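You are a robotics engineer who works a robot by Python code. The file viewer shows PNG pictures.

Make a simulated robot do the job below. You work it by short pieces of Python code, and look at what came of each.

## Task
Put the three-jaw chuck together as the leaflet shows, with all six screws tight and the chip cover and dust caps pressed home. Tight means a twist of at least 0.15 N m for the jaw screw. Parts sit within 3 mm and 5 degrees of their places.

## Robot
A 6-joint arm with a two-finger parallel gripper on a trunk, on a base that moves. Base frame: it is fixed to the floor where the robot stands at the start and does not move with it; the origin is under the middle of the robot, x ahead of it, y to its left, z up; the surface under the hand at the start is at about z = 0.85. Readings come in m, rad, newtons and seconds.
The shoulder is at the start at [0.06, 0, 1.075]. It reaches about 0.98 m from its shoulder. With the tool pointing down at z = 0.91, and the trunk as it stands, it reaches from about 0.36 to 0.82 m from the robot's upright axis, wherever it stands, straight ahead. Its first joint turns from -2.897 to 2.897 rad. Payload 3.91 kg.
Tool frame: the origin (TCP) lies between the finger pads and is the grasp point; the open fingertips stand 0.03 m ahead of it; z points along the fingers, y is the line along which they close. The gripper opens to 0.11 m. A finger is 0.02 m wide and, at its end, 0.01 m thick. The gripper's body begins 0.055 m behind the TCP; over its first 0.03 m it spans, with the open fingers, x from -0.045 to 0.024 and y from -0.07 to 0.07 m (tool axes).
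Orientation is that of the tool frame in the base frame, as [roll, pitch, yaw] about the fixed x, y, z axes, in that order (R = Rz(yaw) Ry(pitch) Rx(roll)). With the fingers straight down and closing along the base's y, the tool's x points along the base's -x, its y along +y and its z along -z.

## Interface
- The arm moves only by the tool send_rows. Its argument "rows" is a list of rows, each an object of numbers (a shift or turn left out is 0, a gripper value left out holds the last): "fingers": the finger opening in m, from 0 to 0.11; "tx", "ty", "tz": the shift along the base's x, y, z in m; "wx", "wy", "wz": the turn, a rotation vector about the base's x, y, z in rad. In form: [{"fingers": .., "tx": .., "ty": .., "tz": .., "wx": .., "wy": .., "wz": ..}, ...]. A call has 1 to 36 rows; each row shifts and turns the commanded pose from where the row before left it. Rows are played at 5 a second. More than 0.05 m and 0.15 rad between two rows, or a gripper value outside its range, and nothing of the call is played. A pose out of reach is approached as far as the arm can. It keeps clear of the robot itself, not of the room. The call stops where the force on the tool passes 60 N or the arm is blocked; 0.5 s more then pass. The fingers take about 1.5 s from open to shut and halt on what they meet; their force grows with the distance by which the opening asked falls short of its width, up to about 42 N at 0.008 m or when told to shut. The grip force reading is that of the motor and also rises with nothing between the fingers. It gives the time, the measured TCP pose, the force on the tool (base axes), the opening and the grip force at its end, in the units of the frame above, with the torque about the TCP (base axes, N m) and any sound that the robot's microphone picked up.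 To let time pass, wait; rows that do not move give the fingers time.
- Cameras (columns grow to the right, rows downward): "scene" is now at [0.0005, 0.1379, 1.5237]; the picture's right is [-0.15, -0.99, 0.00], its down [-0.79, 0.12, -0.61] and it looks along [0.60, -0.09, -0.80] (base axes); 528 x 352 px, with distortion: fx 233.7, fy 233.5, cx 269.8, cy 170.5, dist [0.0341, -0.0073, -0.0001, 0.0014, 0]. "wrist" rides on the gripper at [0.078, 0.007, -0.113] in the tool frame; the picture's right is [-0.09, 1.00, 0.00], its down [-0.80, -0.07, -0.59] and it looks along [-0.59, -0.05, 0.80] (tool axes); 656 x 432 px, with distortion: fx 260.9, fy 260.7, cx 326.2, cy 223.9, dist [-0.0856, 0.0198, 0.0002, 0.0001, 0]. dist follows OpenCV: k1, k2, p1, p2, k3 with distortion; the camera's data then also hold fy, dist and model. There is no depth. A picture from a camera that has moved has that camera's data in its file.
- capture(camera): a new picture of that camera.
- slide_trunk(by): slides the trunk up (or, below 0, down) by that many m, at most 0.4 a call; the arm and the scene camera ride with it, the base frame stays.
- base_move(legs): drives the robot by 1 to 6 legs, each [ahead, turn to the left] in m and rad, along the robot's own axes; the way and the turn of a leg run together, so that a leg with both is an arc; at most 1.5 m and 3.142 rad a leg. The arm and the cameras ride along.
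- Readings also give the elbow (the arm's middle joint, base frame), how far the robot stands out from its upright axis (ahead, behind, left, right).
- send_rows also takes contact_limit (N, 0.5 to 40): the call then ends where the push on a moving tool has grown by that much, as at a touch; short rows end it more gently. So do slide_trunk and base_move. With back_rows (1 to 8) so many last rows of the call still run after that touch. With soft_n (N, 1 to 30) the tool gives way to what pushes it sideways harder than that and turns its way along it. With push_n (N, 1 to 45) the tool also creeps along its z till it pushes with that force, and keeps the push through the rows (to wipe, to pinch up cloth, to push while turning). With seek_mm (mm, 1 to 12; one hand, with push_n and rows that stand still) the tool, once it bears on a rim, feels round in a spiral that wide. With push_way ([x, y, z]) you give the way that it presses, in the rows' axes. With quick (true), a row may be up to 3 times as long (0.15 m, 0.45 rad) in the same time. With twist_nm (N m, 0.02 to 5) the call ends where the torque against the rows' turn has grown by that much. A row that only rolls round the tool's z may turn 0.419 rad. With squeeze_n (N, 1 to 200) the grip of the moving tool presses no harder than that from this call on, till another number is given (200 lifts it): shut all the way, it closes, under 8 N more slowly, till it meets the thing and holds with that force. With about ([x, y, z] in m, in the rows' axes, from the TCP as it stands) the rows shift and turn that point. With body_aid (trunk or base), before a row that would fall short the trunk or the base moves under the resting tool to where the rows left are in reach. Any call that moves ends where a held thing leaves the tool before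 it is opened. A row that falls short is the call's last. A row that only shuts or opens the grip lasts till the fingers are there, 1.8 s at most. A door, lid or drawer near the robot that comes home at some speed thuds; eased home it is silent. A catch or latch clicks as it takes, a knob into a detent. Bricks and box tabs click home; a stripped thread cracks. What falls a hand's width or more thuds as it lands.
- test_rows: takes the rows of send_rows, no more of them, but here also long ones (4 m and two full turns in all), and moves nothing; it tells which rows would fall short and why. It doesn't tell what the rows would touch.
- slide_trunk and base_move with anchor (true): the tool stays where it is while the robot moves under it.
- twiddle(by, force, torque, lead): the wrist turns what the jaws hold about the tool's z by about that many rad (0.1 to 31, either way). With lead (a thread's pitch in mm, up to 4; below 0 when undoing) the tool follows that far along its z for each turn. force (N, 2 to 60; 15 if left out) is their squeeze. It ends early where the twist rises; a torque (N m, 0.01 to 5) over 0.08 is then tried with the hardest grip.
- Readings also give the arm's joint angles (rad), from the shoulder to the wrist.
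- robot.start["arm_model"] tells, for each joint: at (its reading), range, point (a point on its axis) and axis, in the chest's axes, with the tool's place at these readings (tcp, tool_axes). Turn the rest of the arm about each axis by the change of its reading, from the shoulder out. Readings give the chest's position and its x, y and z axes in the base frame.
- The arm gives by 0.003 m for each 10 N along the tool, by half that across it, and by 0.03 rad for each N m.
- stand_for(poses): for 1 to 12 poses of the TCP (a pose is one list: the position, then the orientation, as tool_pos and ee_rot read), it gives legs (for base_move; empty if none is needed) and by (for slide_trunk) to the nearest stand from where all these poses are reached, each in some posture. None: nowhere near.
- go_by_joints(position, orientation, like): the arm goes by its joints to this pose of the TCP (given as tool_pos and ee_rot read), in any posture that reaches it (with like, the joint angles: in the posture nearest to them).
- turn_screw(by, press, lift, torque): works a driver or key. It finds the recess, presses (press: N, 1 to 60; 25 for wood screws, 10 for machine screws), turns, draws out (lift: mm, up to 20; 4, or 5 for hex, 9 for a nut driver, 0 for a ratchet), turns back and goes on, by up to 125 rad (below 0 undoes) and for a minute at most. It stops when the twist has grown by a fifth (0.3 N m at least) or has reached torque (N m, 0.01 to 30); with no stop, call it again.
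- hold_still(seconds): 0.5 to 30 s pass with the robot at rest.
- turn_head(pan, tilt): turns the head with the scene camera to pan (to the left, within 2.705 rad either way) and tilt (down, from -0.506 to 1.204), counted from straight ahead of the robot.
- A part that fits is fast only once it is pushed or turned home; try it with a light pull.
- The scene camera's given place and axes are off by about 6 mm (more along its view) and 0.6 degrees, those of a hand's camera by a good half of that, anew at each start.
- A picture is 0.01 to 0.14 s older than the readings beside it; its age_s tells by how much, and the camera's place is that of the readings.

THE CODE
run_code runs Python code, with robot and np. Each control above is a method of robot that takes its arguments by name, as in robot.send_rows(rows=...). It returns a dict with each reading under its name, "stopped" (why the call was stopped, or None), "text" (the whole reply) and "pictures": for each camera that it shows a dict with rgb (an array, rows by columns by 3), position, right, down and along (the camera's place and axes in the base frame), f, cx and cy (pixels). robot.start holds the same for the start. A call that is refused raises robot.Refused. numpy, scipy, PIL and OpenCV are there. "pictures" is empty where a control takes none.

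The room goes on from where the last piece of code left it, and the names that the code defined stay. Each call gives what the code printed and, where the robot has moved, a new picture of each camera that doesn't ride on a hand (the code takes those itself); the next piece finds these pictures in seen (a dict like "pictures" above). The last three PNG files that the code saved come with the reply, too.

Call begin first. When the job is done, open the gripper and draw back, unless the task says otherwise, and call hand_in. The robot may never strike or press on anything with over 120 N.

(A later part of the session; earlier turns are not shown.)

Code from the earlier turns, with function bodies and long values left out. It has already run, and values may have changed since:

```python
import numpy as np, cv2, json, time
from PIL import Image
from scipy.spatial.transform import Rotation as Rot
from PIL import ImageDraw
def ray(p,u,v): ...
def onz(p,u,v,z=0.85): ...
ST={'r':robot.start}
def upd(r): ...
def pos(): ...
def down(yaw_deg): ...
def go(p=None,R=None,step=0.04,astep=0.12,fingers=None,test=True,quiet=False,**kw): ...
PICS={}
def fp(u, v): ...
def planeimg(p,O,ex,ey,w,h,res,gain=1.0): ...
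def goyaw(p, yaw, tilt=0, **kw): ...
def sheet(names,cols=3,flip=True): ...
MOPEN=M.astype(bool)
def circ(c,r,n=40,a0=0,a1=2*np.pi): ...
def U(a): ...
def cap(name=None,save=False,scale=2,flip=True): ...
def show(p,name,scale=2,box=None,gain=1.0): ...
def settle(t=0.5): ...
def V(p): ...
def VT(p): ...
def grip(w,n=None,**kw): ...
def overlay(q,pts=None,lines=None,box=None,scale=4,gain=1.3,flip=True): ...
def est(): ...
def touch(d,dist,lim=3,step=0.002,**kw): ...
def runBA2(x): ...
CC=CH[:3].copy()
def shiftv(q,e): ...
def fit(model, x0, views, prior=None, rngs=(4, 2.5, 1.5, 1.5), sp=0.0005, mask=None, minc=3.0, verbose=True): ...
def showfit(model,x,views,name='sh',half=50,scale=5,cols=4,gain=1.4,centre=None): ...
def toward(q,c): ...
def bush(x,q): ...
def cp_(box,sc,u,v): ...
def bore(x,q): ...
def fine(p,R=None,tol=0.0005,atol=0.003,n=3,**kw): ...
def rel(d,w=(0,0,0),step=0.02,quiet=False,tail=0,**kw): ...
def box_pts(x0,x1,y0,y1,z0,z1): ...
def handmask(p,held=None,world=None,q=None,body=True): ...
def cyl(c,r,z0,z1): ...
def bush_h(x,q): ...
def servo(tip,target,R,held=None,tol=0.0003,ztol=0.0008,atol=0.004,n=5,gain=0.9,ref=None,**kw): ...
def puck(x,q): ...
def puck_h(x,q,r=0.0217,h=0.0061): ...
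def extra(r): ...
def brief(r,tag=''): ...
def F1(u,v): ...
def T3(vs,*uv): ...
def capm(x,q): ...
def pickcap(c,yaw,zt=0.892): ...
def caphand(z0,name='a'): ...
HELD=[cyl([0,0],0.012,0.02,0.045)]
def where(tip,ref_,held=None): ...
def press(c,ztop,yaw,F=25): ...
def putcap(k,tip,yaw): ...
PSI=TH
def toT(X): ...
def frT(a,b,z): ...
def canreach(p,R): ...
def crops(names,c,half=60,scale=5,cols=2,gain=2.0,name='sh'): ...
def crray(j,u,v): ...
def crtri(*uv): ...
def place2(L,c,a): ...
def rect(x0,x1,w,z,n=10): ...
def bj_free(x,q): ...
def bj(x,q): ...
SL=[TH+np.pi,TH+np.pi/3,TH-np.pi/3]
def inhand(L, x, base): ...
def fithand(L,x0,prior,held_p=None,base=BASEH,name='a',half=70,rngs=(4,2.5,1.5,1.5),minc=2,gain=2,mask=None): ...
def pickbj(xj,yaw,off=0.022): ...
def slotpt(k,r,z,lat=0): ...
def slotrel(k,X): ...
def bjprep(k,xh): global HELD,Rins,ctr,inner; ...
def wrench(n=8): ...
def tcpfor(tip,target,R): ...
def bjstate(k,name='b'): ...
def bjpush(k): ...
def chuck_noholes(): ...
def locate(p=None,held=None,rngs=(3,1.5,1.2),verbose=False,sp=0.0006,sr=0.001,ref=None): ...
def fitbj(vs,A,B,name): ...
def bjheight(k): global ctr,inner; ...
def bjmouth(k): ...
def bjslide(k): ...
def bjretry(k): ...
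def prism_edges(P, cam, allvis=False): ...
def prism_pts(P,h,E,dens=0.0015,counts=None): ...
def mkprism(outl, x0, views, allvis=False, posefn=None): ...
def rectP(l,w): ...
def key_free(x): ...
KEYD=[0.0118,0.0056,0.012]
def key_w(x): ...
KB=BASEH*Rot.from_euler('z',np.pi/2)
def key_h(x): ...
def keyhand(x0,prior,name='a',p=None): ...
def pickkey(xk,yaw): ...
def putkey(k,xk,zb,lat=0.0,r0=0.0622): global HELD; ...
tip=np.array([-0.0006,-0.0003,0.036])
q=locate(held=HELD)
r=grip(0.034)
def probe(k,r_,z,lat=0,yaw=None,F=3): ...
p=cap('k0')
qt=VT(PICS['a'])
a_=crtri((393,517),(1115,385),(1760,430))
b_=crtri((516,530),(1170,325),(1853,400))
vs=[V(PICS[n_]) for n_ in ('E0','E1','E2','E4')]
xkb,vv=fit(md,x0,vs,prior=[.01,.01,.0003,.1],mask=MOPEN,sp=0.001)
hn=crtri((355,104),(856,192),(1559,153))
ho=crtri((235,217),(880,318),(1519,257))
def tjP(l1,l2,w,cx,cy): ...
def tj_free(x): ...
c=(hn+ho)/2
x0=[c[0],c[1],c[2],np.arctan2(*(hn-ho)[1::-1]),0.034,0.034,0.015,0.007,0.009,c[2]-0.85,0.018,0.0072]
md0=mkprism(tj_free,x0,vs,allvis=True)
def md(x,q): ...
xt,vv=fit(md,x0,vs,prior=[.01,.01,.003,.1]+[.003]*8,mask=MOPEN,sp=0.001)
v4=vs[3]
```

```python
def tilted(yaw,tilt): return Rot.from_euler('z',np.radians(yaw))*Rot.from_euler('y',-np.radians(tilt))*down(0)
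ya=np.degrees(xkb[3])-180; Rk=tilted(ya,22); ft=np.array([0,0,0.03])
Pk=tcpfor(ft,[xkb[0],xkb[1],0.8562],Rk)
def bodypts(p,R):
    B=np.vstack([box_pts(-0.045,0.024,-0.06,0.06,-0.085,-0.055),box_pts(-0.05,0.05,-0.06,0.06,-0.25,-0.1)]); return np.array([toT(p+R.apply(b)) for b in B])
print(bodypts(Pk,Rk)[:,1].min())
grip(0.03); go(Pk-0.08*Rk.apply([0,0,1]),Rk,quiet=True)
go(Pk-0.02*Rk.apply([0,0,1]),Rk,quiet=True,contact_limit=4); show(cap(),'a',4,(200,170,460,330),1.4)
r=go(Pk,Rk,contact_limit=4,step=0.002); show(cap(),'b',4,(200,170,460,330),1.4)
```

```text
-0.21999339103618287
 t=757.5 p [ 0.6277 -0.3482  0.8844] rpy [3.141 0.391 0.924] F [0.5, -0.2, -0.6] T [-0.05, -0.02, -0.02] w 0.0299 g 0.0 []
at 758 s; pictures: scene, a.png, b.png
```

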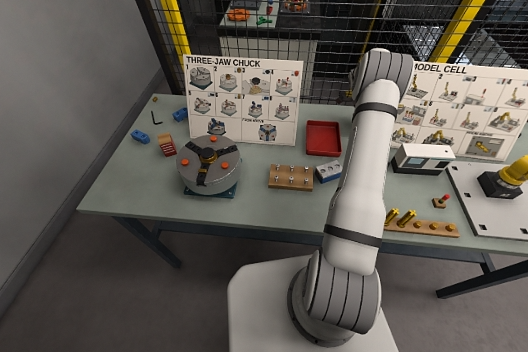

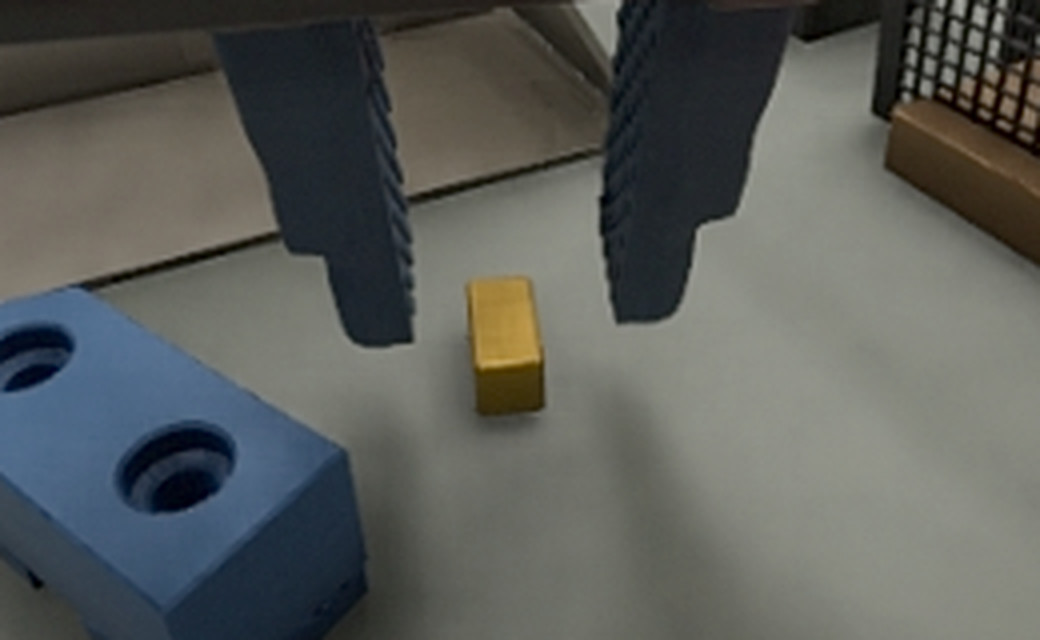

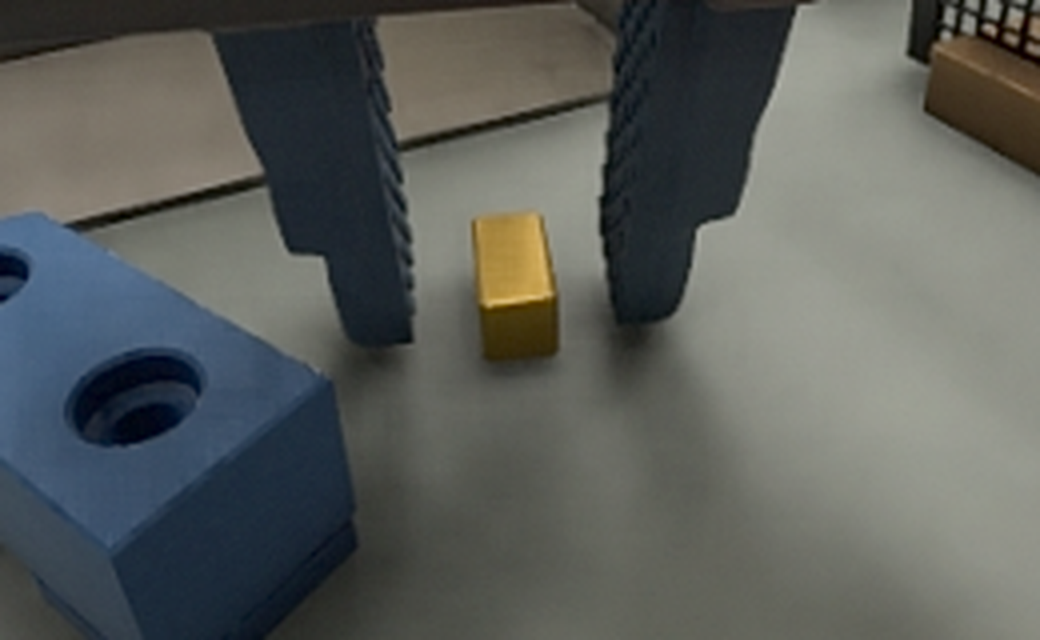

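```python
r=grip(0.0,2); brief(r); z0=pos()[2]
rel([0,0,0.012],quiet=True,step=0.006)
tgt=frT(0.675,-0.122,0.8562); d=tgt-np.array([xkb[0],xkb[1],0.8562]); rel(d,quiet=True,step=0.015)
r=touch([0,0,-1],0.02,3,0.0007); brief(r)
grip(0.03); rel([0,0,0.05],quiet=True); grip(0.11); settle(); cap('Y3')
go([tgt[0],tgt[1]+0.02,0.98],down(ya),quiet=True); goyaw([tgt[0],tgt[1],0.97],ya+90,quiet=True); settle(); cap('Y4')
vs=[V(PICS[n_]) for n_ in ('Y3','Y4')]; x0=[tgt[0],tgt[1],0.862,xkb[3]]
md=mkprism(key_w,x0,vs); xkb2,vv=fit(md,x0,vs,prior=[.01,.01,.0003,.1],mask=MOPEN,sp=0.001); showfit(md,xkb2,vv,'sh',half=25,scale=8,gain=1.2); print(np.degrees(xkb2[3]),toT(xkb2[:3]))
```

```text
t=758.7 p [ 0.6276 -0.3483  0.8843] rpy [3.132 0.386 0.92 ] F [1.1, -0.3, 0.0] T [-0.04, 0.01, 0.02] w 0.0106 g 42.1 ['mean force: [-0.07, -0.03, 0.24]']
 t=765.5 p [ 0.6288 -0.2799  0.8849] rpy [3.132 0.386 0.92 ] F [-0.9, 0.1, 1.7] T [-0.02, 0.0, 0.01] w 0.0106 g 42.3 ["stopped in row 20: the force on the tool changed by as much as was asked; the commanded pose now lies on the row's line, as far along as the tool got"]
fit [ 0.6217 -0.2897  0.8619  0.9087] n [48, 38] cost/pt 0.14
52.06369519668869 [ 0.6748 -0.1225  0.8619]
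at 775 s; pictures: scene, sh.png
```

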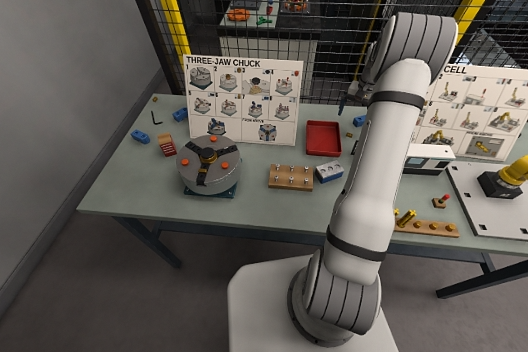

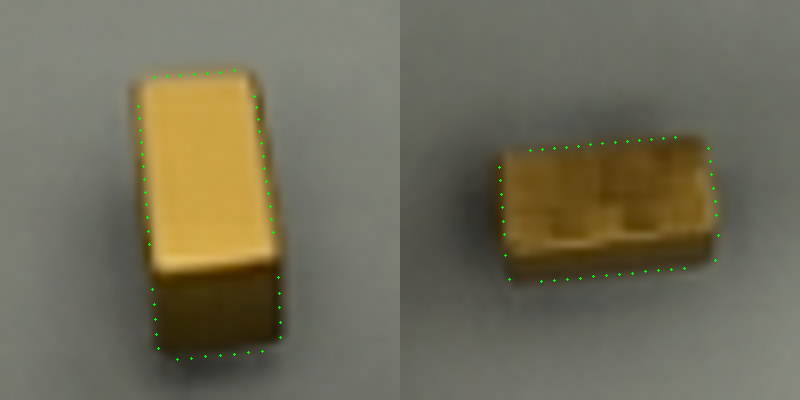

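```python
def keyhand(tb,name='sh'):
    p=cap(); qt=VT(p); x0=[tb[0],-0.0003,tb[2],0,0,0,0]
    def kh(x): return rectP(KEYD[0],0.0055-x[6]),KEYD[2]-2*x[6],x[:3]+np.array([0,0,x[6]]),Rot.from_rotvec(x[3:6])*KB
    md=mkprism(kh,x0,[qt]); xh,_=fit(md,x0,[qt],prior=[.002,.0005,.0004,.005,.003,.005,.0005],sp=1e-6,mask=handmask(p),rngs=(3,2,1.5,1.5)); showfit(md,xh,[qt],name,half=35,scale=10,gain=1.3); return xh
def putkey(k,xk,zb,lat=0.0,r0=0.0622):
    global HELD
    yaw=np.degrees(SL[k]); R=down(yaw); tip=np.array([xk,-0.0003,zb]); HELD=[box_pts(xk-0.007,xk+0.007,-0.013,0.013,zb-0.013,zb+0.001)]
    goyaw(slotpt(k,r0,1.06),yaw,quiet=True); go(slotpt(k,r0,1.005),R,quiet=True)
    for t_ in range(3):
        q=servo(tip,slotpt(k,r0,0.9645,lat),R,HELD,tol=0.0004,ztol=0.0006,n=8,atol=0.006,gain=0.75)
        r=touch([0,0,-1],0.013,5,0.0005); brief(r)
        q=locate(held=HELD); d=slotrel(k,q['t']+q['Rt']@tip); print('key bottom',d)
        overlay(q,box=(250,190,410,310),scale=6,gain=1.6).save('b.png')
        if d[2]<-1.8: return True
        rel([0,0,0.003],quiet=True)
    return False
tb=pickkey(xkb2,np.degrees(xkb2[3])-90); xh=keyhand(tb)
go([0.62,-0.27,1.0],quiet=True); go([0.52,-0.1,1.07],quiet=True)
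ok=putkey(2,xh[0],xh[2]+0.012,lat=-0.0001); print(ok)
```

```text
fine err mm [ 0.4979  0.2665 -0.5474] mrad [ 3.6673 -0.4623 -1.0385] it 2
 t=782.1 p [ 0.6217 -0.2889  0.8848] rpy [ 3.139 -0.002  2.478] F [0.2, 0.4, 0.2] T [0.0, -0.01, -0.05] w 0.0227 g 41.4 ['mean force: [0.28, 0.23, 0.06]']
table-based [ 0.0003 -0.0007  0.023 ]
fit [-0.0001 -0.0003  0.023   0.0007 -0.     -0.0011  0.0001] n [36] cost/pt 0.04
servo off mm [ 0.11  0.16 -0.53] mrad [-3.   0.5 -2.8] it 4 F [-0.2, -0.4, 0.2]
 t=795.4 p [0.5194 0.1927 0.9929] rpy [-3.141  0.003  1.835] F [0.0, -0.2, 0.2] T [0.01, 0.0, -0.01] w 0.0227 g 42.3 ["stopped in row 18: the force on the tool changed by as much as was asked; the commanded pose now lies on the row's line, as far along as the tool got"]
key bottom [62.56 -0.24 -1.9 ]
True
at 795 s; pictures: scene, sh.png, b.png
```

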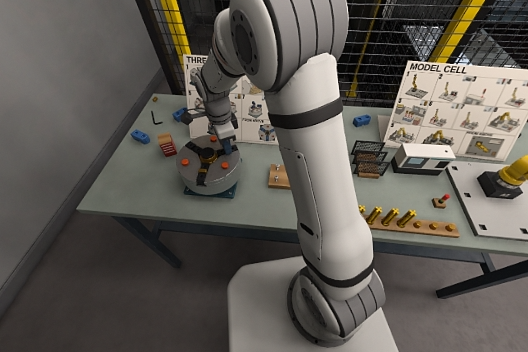

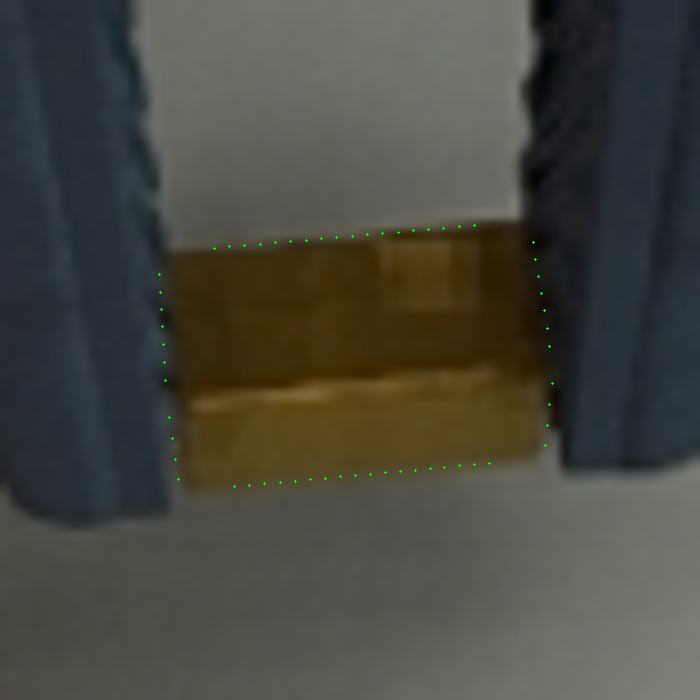

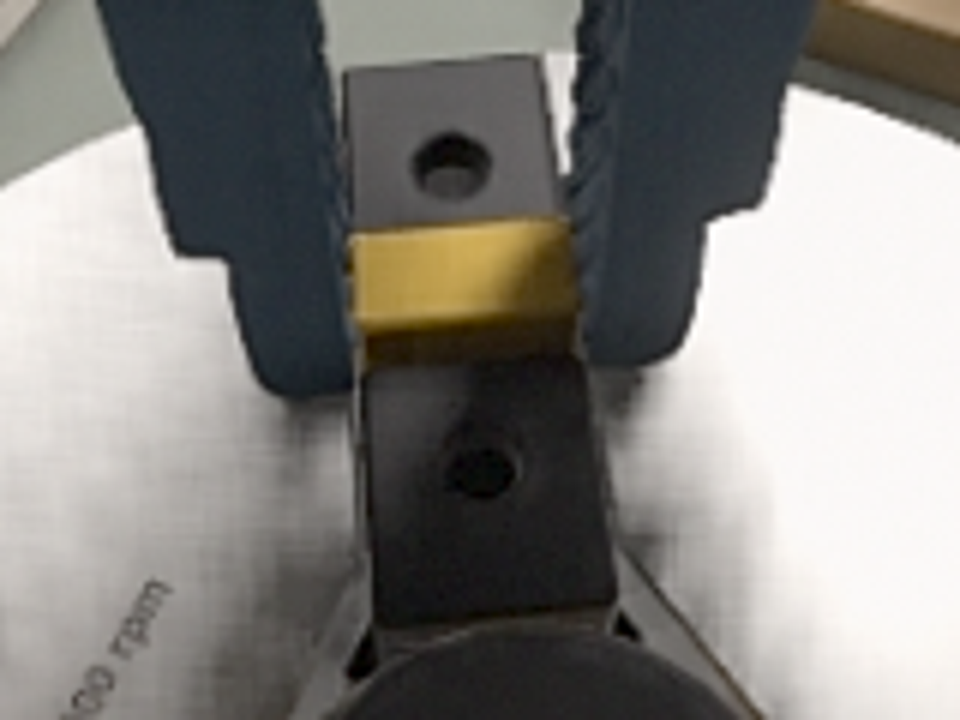

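```python
r=grip(0.034); brief(r); rel([0,0,0.016],quiet=True); grip(0.0)
probe(2,0.0622,0.969,F=5)
rel([0,0,0.03],quiet=True); grip(0.11); go(slotpt(2,0.06,1.035),quiet=True); p=cap('k2'); show(p,'a',6,(230,210,430,360),1.6)
```

```text
t=796.3 p [0.5195 0.1927 0.9927] rpy [-3.141  0.003  1.835] F [-0.5, 0.4, 0.9] T [-0.02, -0.01, 0.0] w 0.0336 g 0.0 ['mean force: [0.12, 0.24, 0.03]']
servo off mm [0.39 0.35 1.45] mrad [-2.4  0.1 -3.2] it 1 F [-0.1, -0.1, -0.2]
probe [62.19  0.19  9.11] [-0.3, -0.3, 1.2] True
at 807 s; pictures: scene, a.png
```

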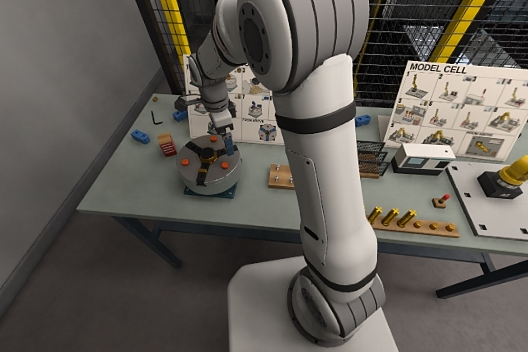

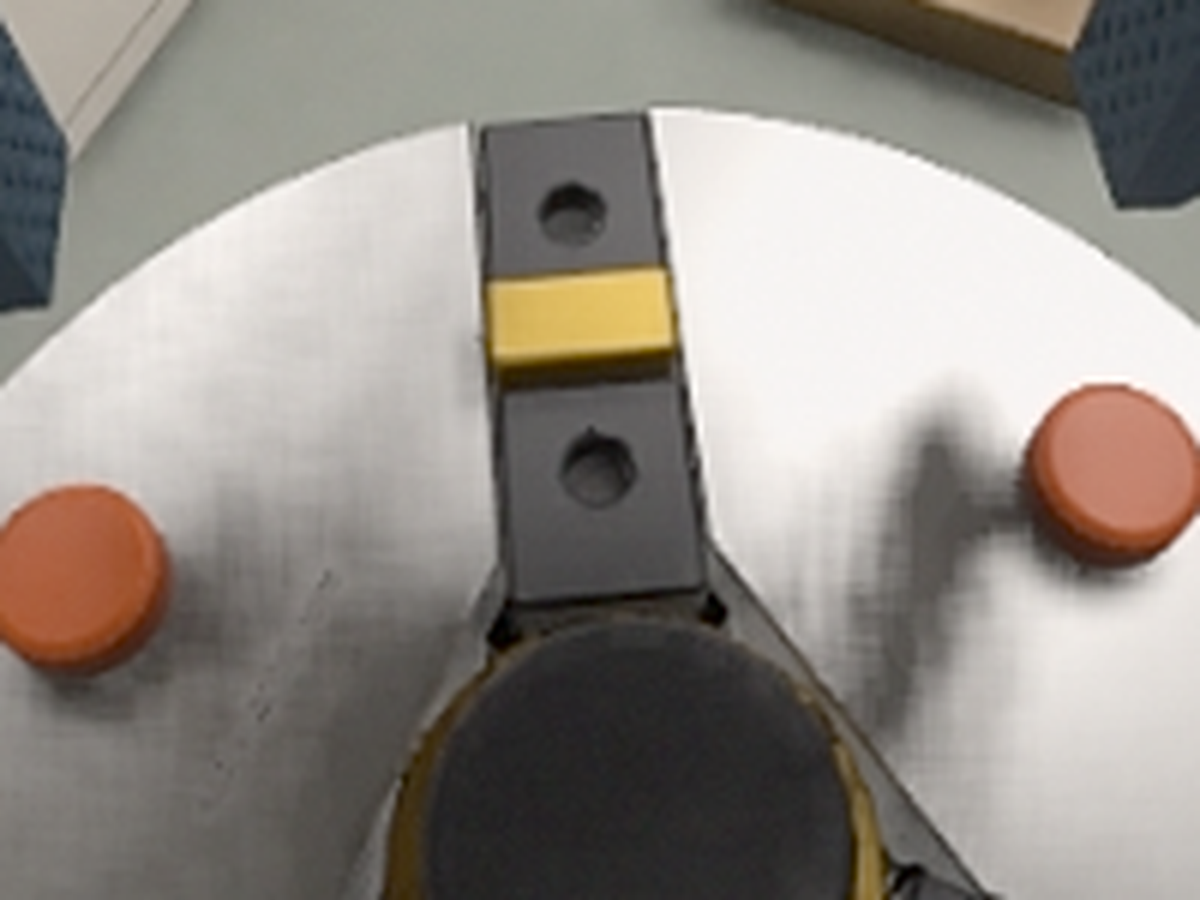

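```python
goyaw([0.5,-0.1,1.12],-40,quiet=True)
r=upd(robot.turn_head(pan=1.0,tilt=1.1)); s1=robot.capture(camera='scene')['pictures']['scene']
r=upd(robot.turn_head(pan=2.2,tilt=1.0)); s2=robot.capture(camera='scene')['pictures']['scene']
def orthoT(p,a0,a1,b0,b1,z,res,grid=0.1,gain=1.6):
    I=planeimg(p,frT(a0,b1,z),-U(PSI+np.pi/2),U(PSI),b1-b0,a1-a0,res,gain); d=ImageDraw.Draw(I,'RGBA')
    for a in np.arange(np.ceil(a0/grid)*grid,a1,grid): r_=(a1-a)/res; d.line([(0,r_),(I.width,r_)],fill=(0,255,255,70)); d.text((2,r_-11),'%.2f'%a,fill=(255,255,0,255))
    for b in np.arange(np.ceil(b0/grid)*grid,b1,grid): c_=(b1-b)/res; d.line([(c_,0),(c_,I.height)],fill=(0,255,255,70)); d.text((c_+2,2),'%.2f'%b,fill=(255,255,0,255))
    return I
S=Image.new('RGB',(1056,704)); S.paste(Image.fromarray(s1['rgb']),(0,0)); S.paste(Image.fromarray(s2['rgb']),(528,0)); S=S.crop((0,0,1056,352)).resize((2112,704)); S.save('a.png')
S=Image.new('RGB',(1600,1000)); S.paste(orthoT(s1,-1.0,1.0,-0.1,1.5,0.0,0.002),(0,0)); S.paste(orthoT(s2,-1.0,1.0,-0.1,1.5,0.0,0.002),(800,0)); S.save('b.png')
r=upd(robot.turn_head(pan=0.3,tilt=1.0))
```

```text
at 815 s; pictures: scene, b.png
```

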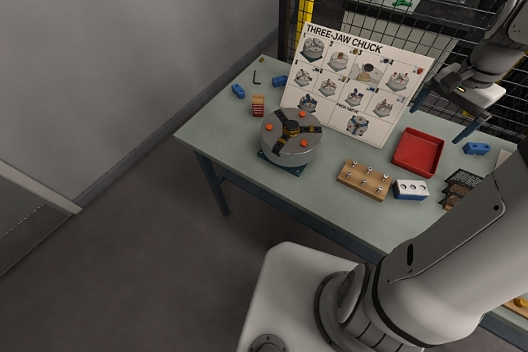

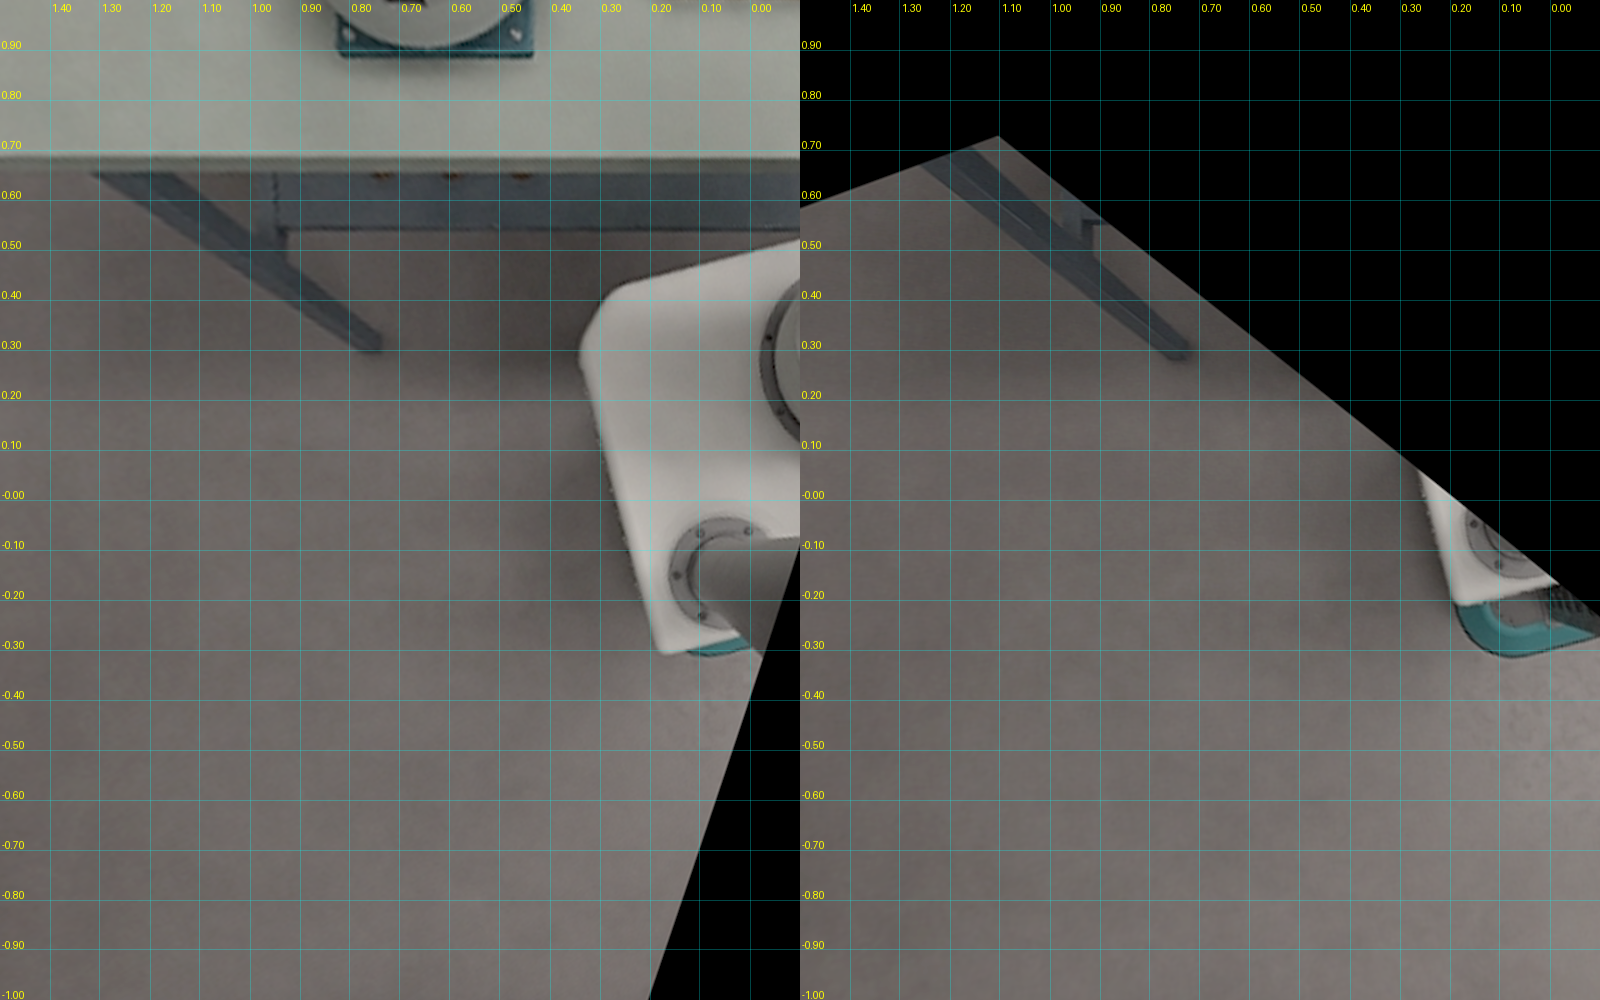

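```python
upd(robot.turn_head(pan=0.0,tilt=0.92))
ya=np.degrees(xt[3]); Rk=tilted(ya,20)
Pk=tcpfor(ft,np.r_[xt[:2]-0.006*U(xt[3])[:2],0.862],Rk); B=bodypts(Pk,Rk); print(B[:,1].min(),B[:,0].max())
goyaw([0.64,-0.24,1.06],ya,quiet=True,fingers=0.05)
go(Pk-0.08*Rk.apply([0,0,1]),Rk,quiet=True)
go(Pk-0.03*Rk.apply([0,0,1]),Rk,quiet=True,contact_limit=4); show(cap(),'a',4,(200,170,460,330),1.4)
r=go(Pk,Rk,contact_limit=4,step=0.003); show(cap(),'b',4,(200,170,460,330),1.4)
```

```text
-0.21301173123517722 0.8147427091598275
 t=824.1 p [ 0.6822 -0.3499  0.891 ] rpy [-3.14   0.352  1.763] F [-0.7, -0.7, -0.2] T [0.05, 0.0, 0.0] w 0.0505 g 0.1 []
at 824 s; pictures: scene, a.png, b.png
```

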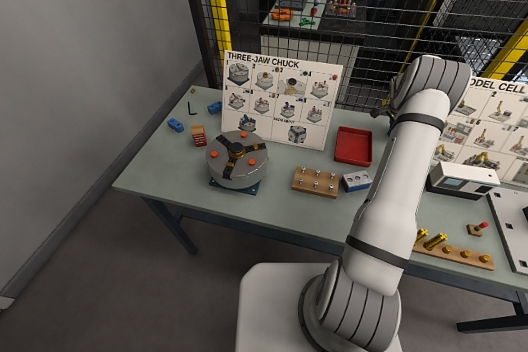

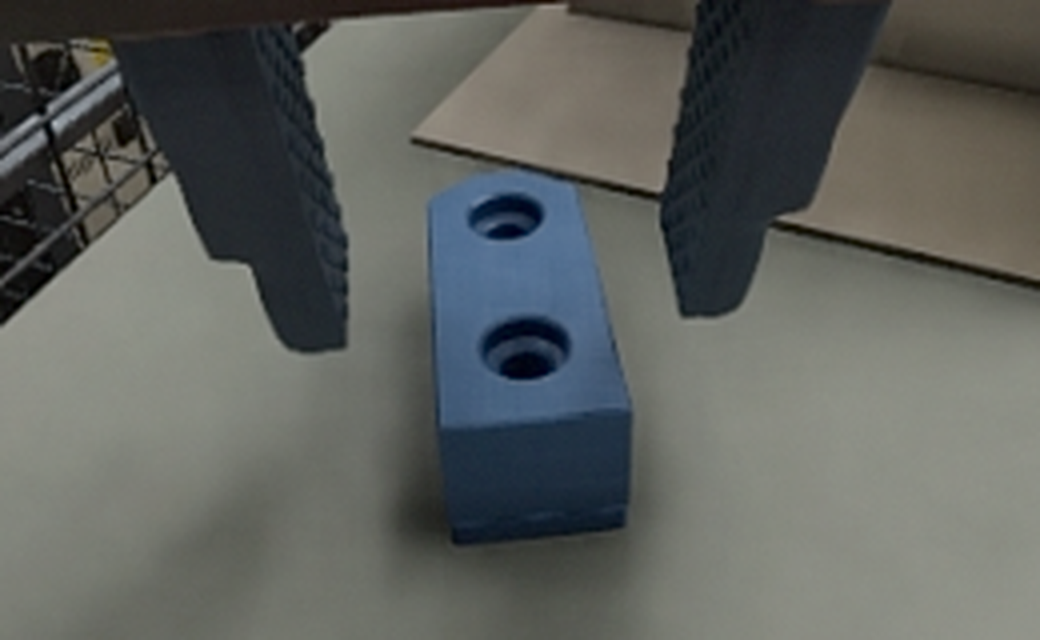

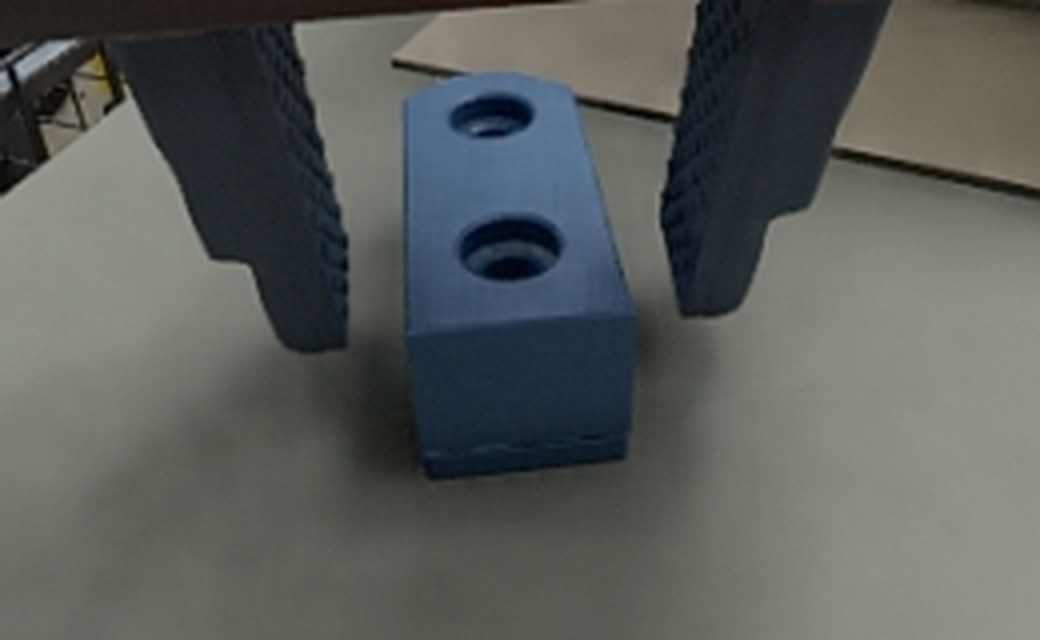

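```python
r=grip(0.0,2); brief(r)
rel([0,0,0.015],quiet=True,step=0.008); rel(0.05*U(PSI+np.pi/2)+[0,0,0.08],quiet=True); r=settle(); brief(r)
yb=np.degrees(PSI)-90; Rk2=tilted(yb,20); TJR=frT(0.375,-0.04,0.88)
Pp=tcpfor(ft,np.r_[TJR[:2]-0.006*U(np.radians(yb))[:2],0.862],Rk2)
go(Pp+[0.02,0,0.12],Rk2,quiet=True); print(canreach(Pp,Rk2))
go(Pp+[0,0,0.008],Rk2,quiet=True); r=touch([0,0,-1],0.016,4,0.0007); brief(r)
grip(0.05); rel(-0.08*Rk2.apply([0,0,1]),quiet=True); grip(0.11); settle(); cap('TR0',True)
```

```text
t=825.2 p [ 0.6817 -0.3504  0.8908] rpy [-3.139  0.348  1.76 ] F [0.4, 0.0, 0.6] T [-0.03, 0.02, 0.02] w 0.0297 g 41.9 ['mean force: [0.09, 0.05, 0.36]']
 t=828.2 p [ 0.6976 -0.301   0.9849] rpy [-3.139  0.346  1.76 ] F [-0.3, 0.4, -0.9] T [0.01, 0.02, 0.0] w 0.0297 g 42.0 ['mean force: [-0.16, -0.14, -1.05]']
every row is in reach
 t=835.9 p [ 0.3544 -0.1207  0.891 ] rpy [-3.137  0.348  1.316] F [0.0, 1.7, 6.0] T [0.06, -0.06, 0.04] w 0.0297 g 42.4 ["stopped in row 15: the force on the tool changed by as much as was asked; the commanded pose now lies on the row's line, as far along as the tool got"]
at 841 s; pictures: scene, TR0.png
```

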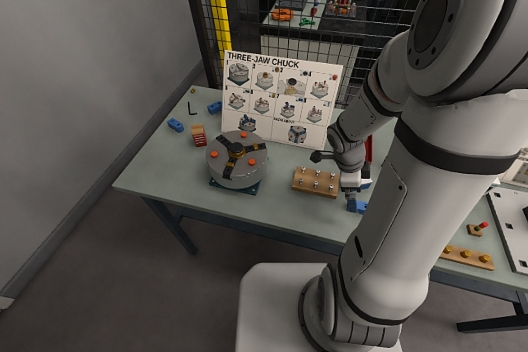

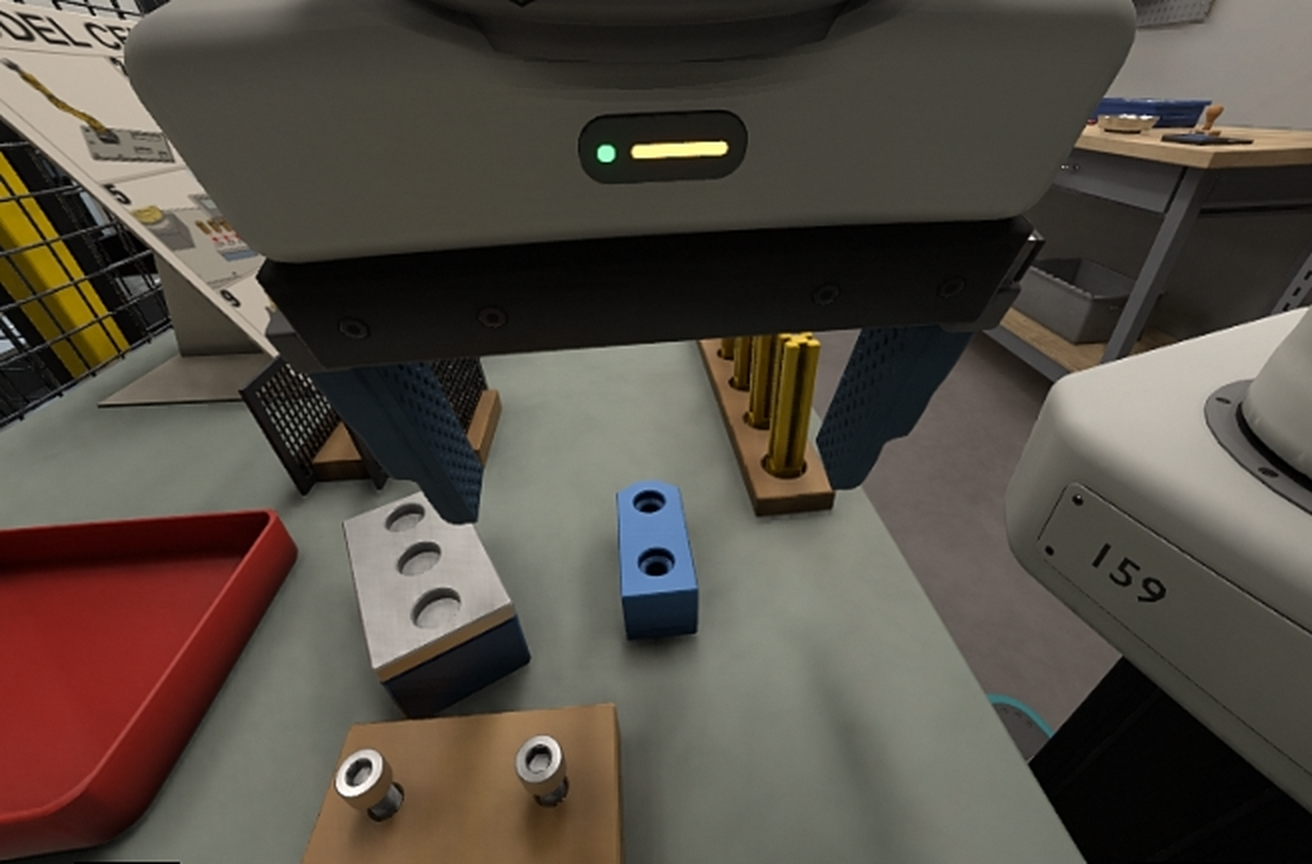

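```python
go([0.38,-0.08,1.08],down(-100),quiet=True); goyaw([0.38,0.0,1.22],0,quiet=True)
upd(robot.turn_head(pan=2.7,tilt=1.05)); s1=robot.capture(camera='scene')['pictures']['scene']
upd(robot.turn_head(pan=-2.7,tilt=1.05)); s2=robot.capture(camera='scene')['pictures']['scene']
S=Image.new('RGB',(1600,800)); S.paste(orthoT(s1,-1.2,0.4,-0.8,0.8,0.0,0.002),(0,0)); S.paste(orthoT(s2,-1.2,0.4,-0.8,0.8,0.0,0.002),(800,0)); S.save('b.png')
r=upd(robot.turn_head(pan=0.2,tilt=0.95)); print(r['stands out'])
```

```text
[0.427, 0.26, 0.263, 0.263]
at 856 s; pictures: scene, b.png
```

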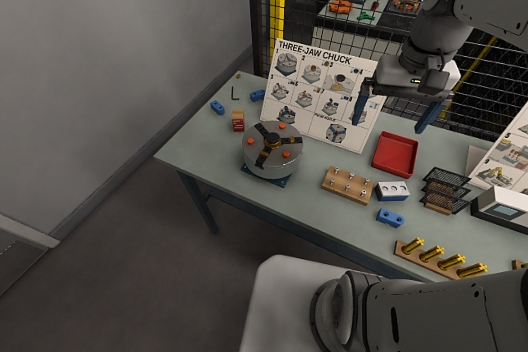

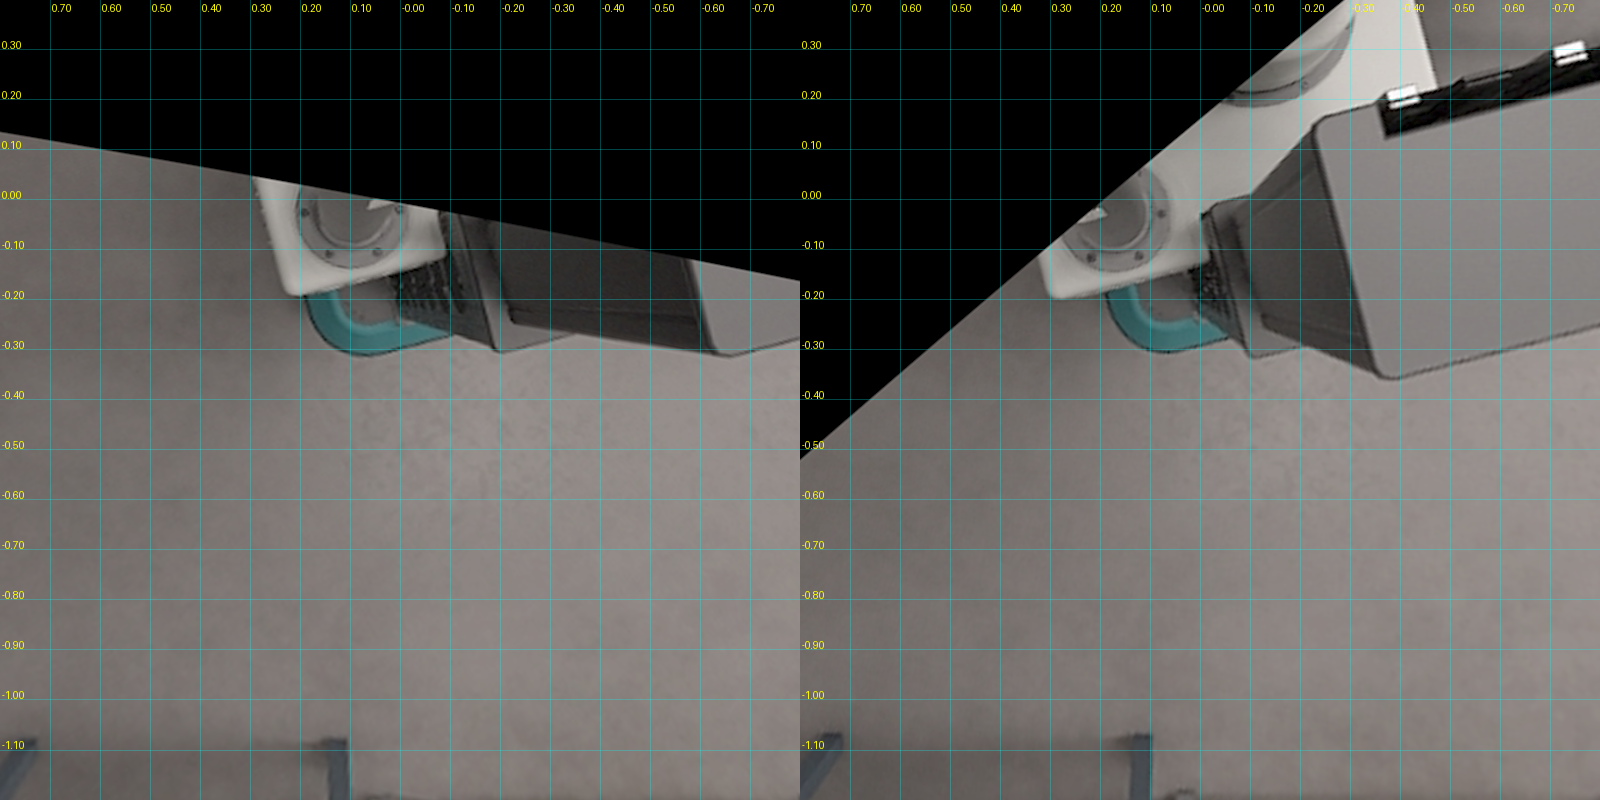

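```python
def baseT():
    x,y,h=ST['r']['robot x, y, heading']; t=toT([x,y,0]); return t[0],t[1],np.degrees(h-PSI)
r=upd(robot.base_move(legs=[[-0.2,0]])); print(baseT(),r['stopped'])
r=upd(robot.base_move(legs=[[0,np.radians(90-baseT()[2])]])); print(baseT(),r['stopped'])
r=upd(robot.base_move(legs=[[0.55-baseT()[1],0]])); print(baseT(),r['stopped'])
r=upd(robot.base_move(legs=[[0,np.radians(0-baseT()[2])]])); print(baseT(),r['stopped'])
brief(r)
```

```text
(np.float64(-0.1938239553119124), np.float64(-0.05052182050605246), np.float64(14.638058563916093)) None
(np.float64(-0.19288534110366018), np.float64(-0.054100787307807825), np.float64(88.43502257676612)) None
(np.float64(-0.1821563525454483), np.float64(0.5502916256198511), np.float64(89.29445926946237)) None
(np.float64(-0.18516090986134703), np.float64(0.5605655068404745), np.float64(-0.31613988899839374)) None
 t=871.4 p [0.3361 0.4905 1.2191] rpy [-3.14   0.001  2.873] F [-0.1, 0.3, -0.4] T [-0.02, 0.02, -0.02] w 0.1097 g 0.0 []
at 871 s; pictures: scene
```

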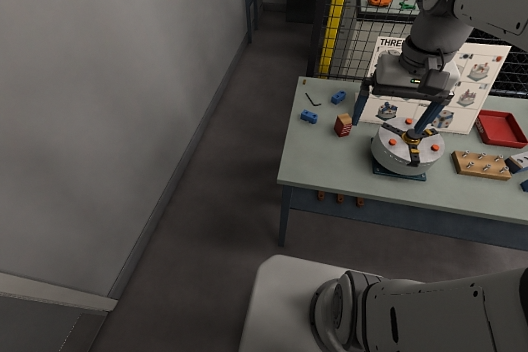

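```python
upd(robot.turn_head(pan=0.0,tilt=0.85)); s1=robot.capture(camera='scene')['pictures']['scene']
I=Image.fromarray((255*(s1['rgb']/255.)**(1/1.8)).astype(np.uint8)); I.crop((200,130,440,290)).resize((1440,960),Image.LANCZOS).save('a.png')
orthoT(s1,-0.2,1.4,0.0,1.5,0.0,0.002).save('b.png'); print(toT(s1['position']))
```

```text
[-0.1756  0.7107  1.529 ]
at 872 s; pictures: scene, a.png, b.png
```

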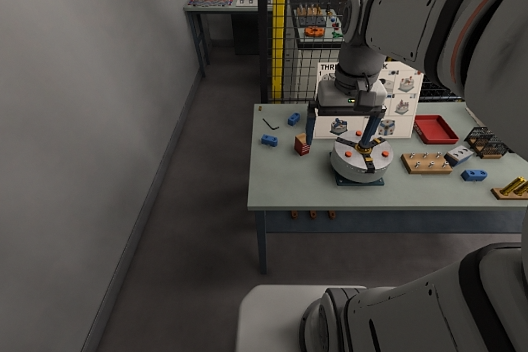

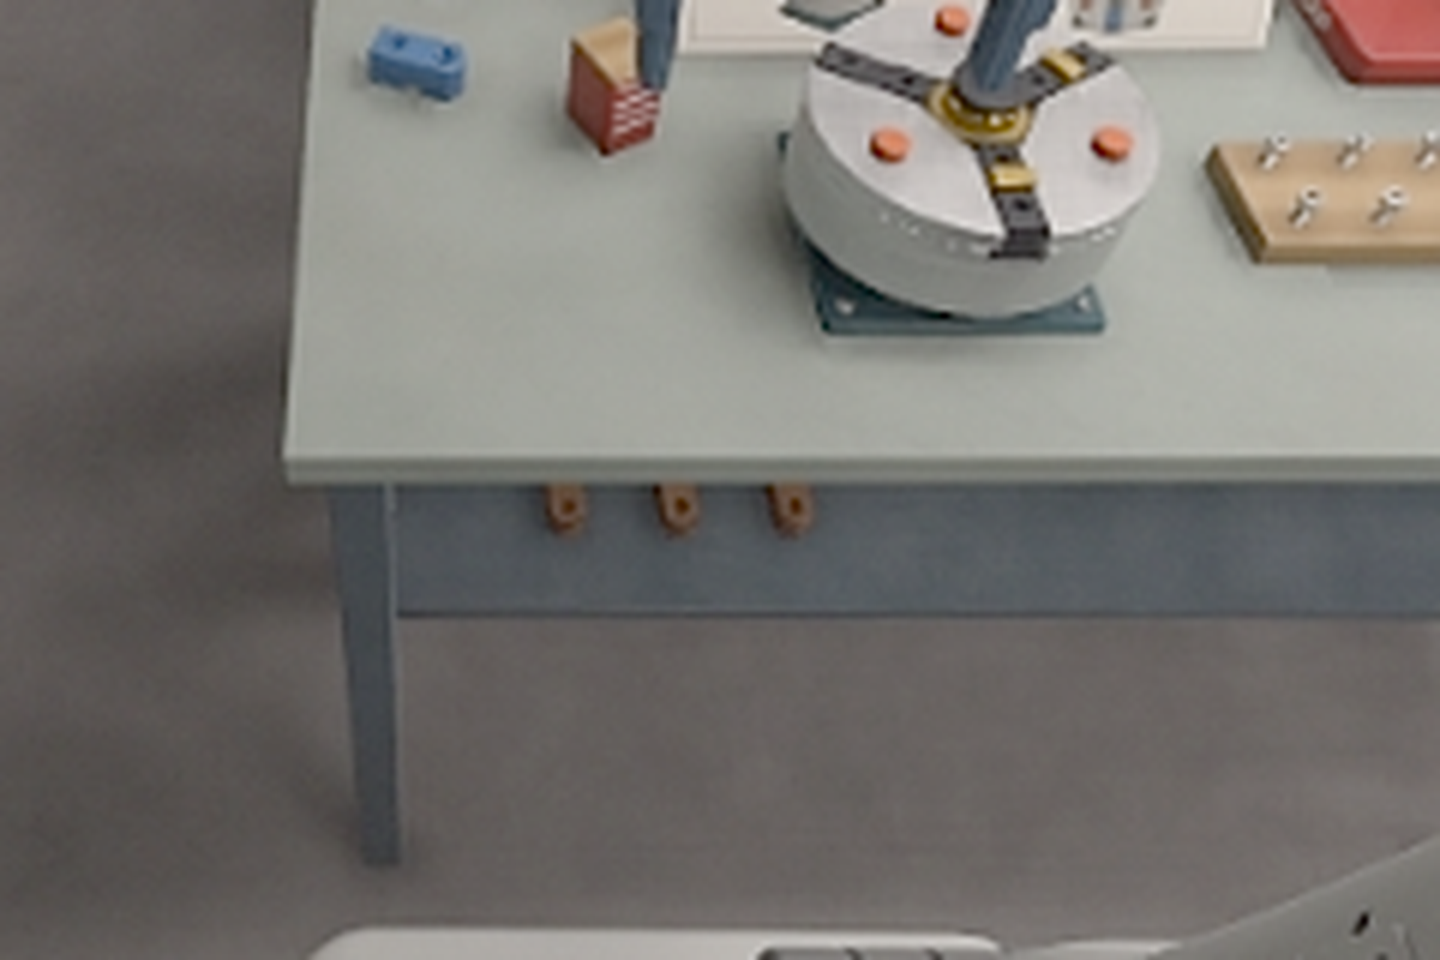

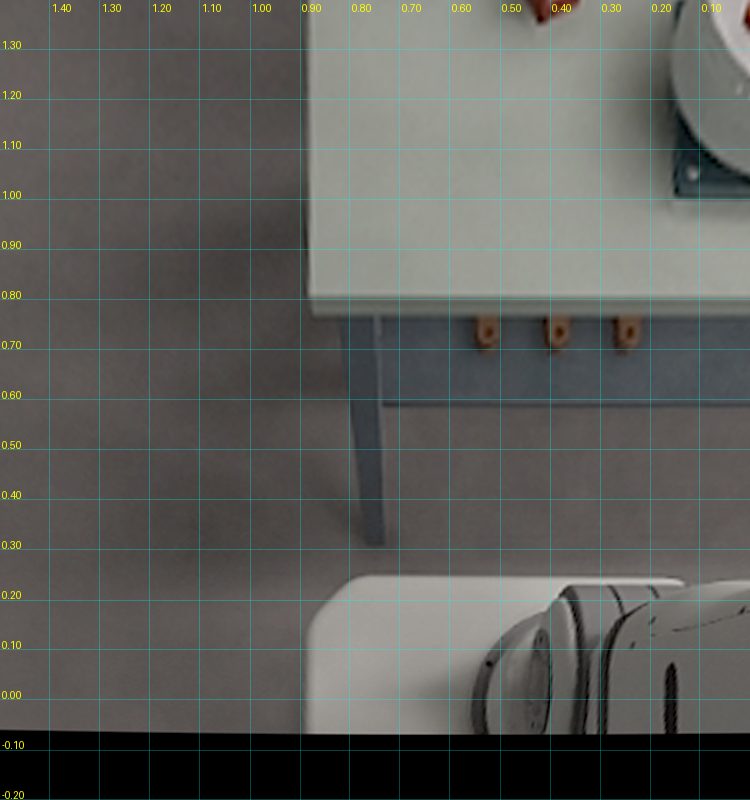

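```python
r=upd(robot.base_move(legs=[[0.195,0]])); print(baseT(),r['stopped']); brief(r)
upd(robot.turn_head(pan=-0.1,tilt=0.95))
goyaw(np.r_[CC[:2]+0.02*U(PSI)[:2],1.08],-14,quiet=True); settle()
for i,y in enumerate([-14,-100,70]):
    goyaw(np.r_[CC[:2]+0.02*U(np.radians(y))[:2],1.07],y,quiet=True); settle()
    q=locate(rngs=(8,5,3,1.5,1.2),verbose=True,sp=0.01,sr=0.005)
overlay(q,pts=q['used'],box=(150,150,510,432),scale=3,gain=1.4).save('b.png')
```

```text
(np.float64(0.010357878125593183), np.float64(0.5565326983751586), np.float64(-0.14425255045914662)) None
 t=874.5 p [0.5235 0.4393 1.2196] rpy [-3.14  -0.001  2.873] F [-0.3, 0.6, -0.5] T [-0.01, 0.04, 0.02] w 0.1097 g 0.2 []
locate e [-1.5225  0.4257 -0.1786 -1.6365 -0.7789 -0.1632] n 336 cost/pt 0.05
locate e [-0.3833 -0.2291  0.8171  2.558   1.0954 -1.515 ] n 325 cost/pt 0.05
locate e [ 0.349   0.2015  0.1056 -4.042   1.3823  0.0258] n 316 cost/pt 0.08
at 888 s; pictures: scene, b.png
```

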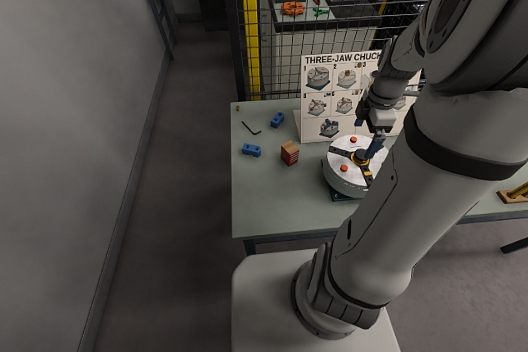

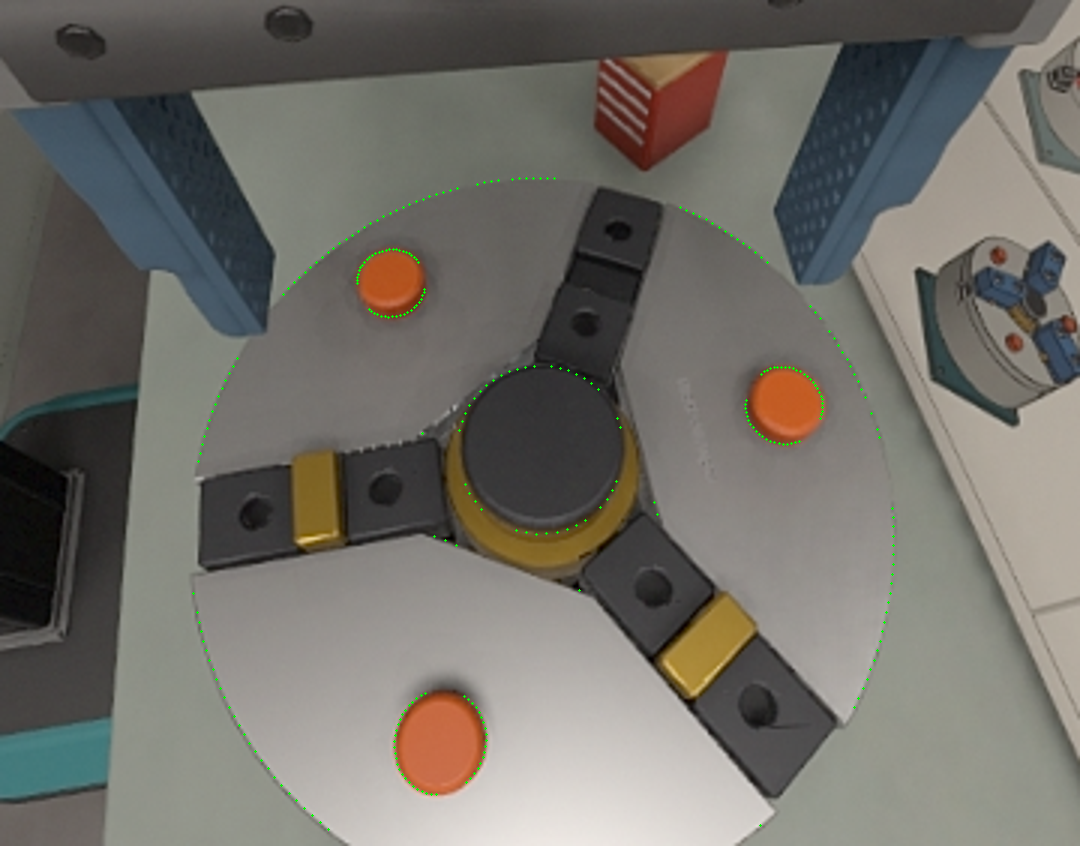

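```python
YT=np.degrees(PSI)
goyaw(frT(0.55,0.6,1.1),YT,quiet=True)
for i,(P,y,tl) in enumerate([(frT(0.70,0.68,1.0),0,0),(frT(0.76,0.73,0.98),0,12),(frT(0.74,0.72,0.98),-80,0),(frT(0.68,0.68,0.99),80,0),(frT(0.62,0.70,0.98),-70,0)]):
    goyaw(P,YT+y,tl,quiet=True); settle(); cap('X%d'%i)
sheet(['X%d'%i for i in range(5)]).save('sh.png')
```

```text
at 907 s; pictures: scene, sh.png
```

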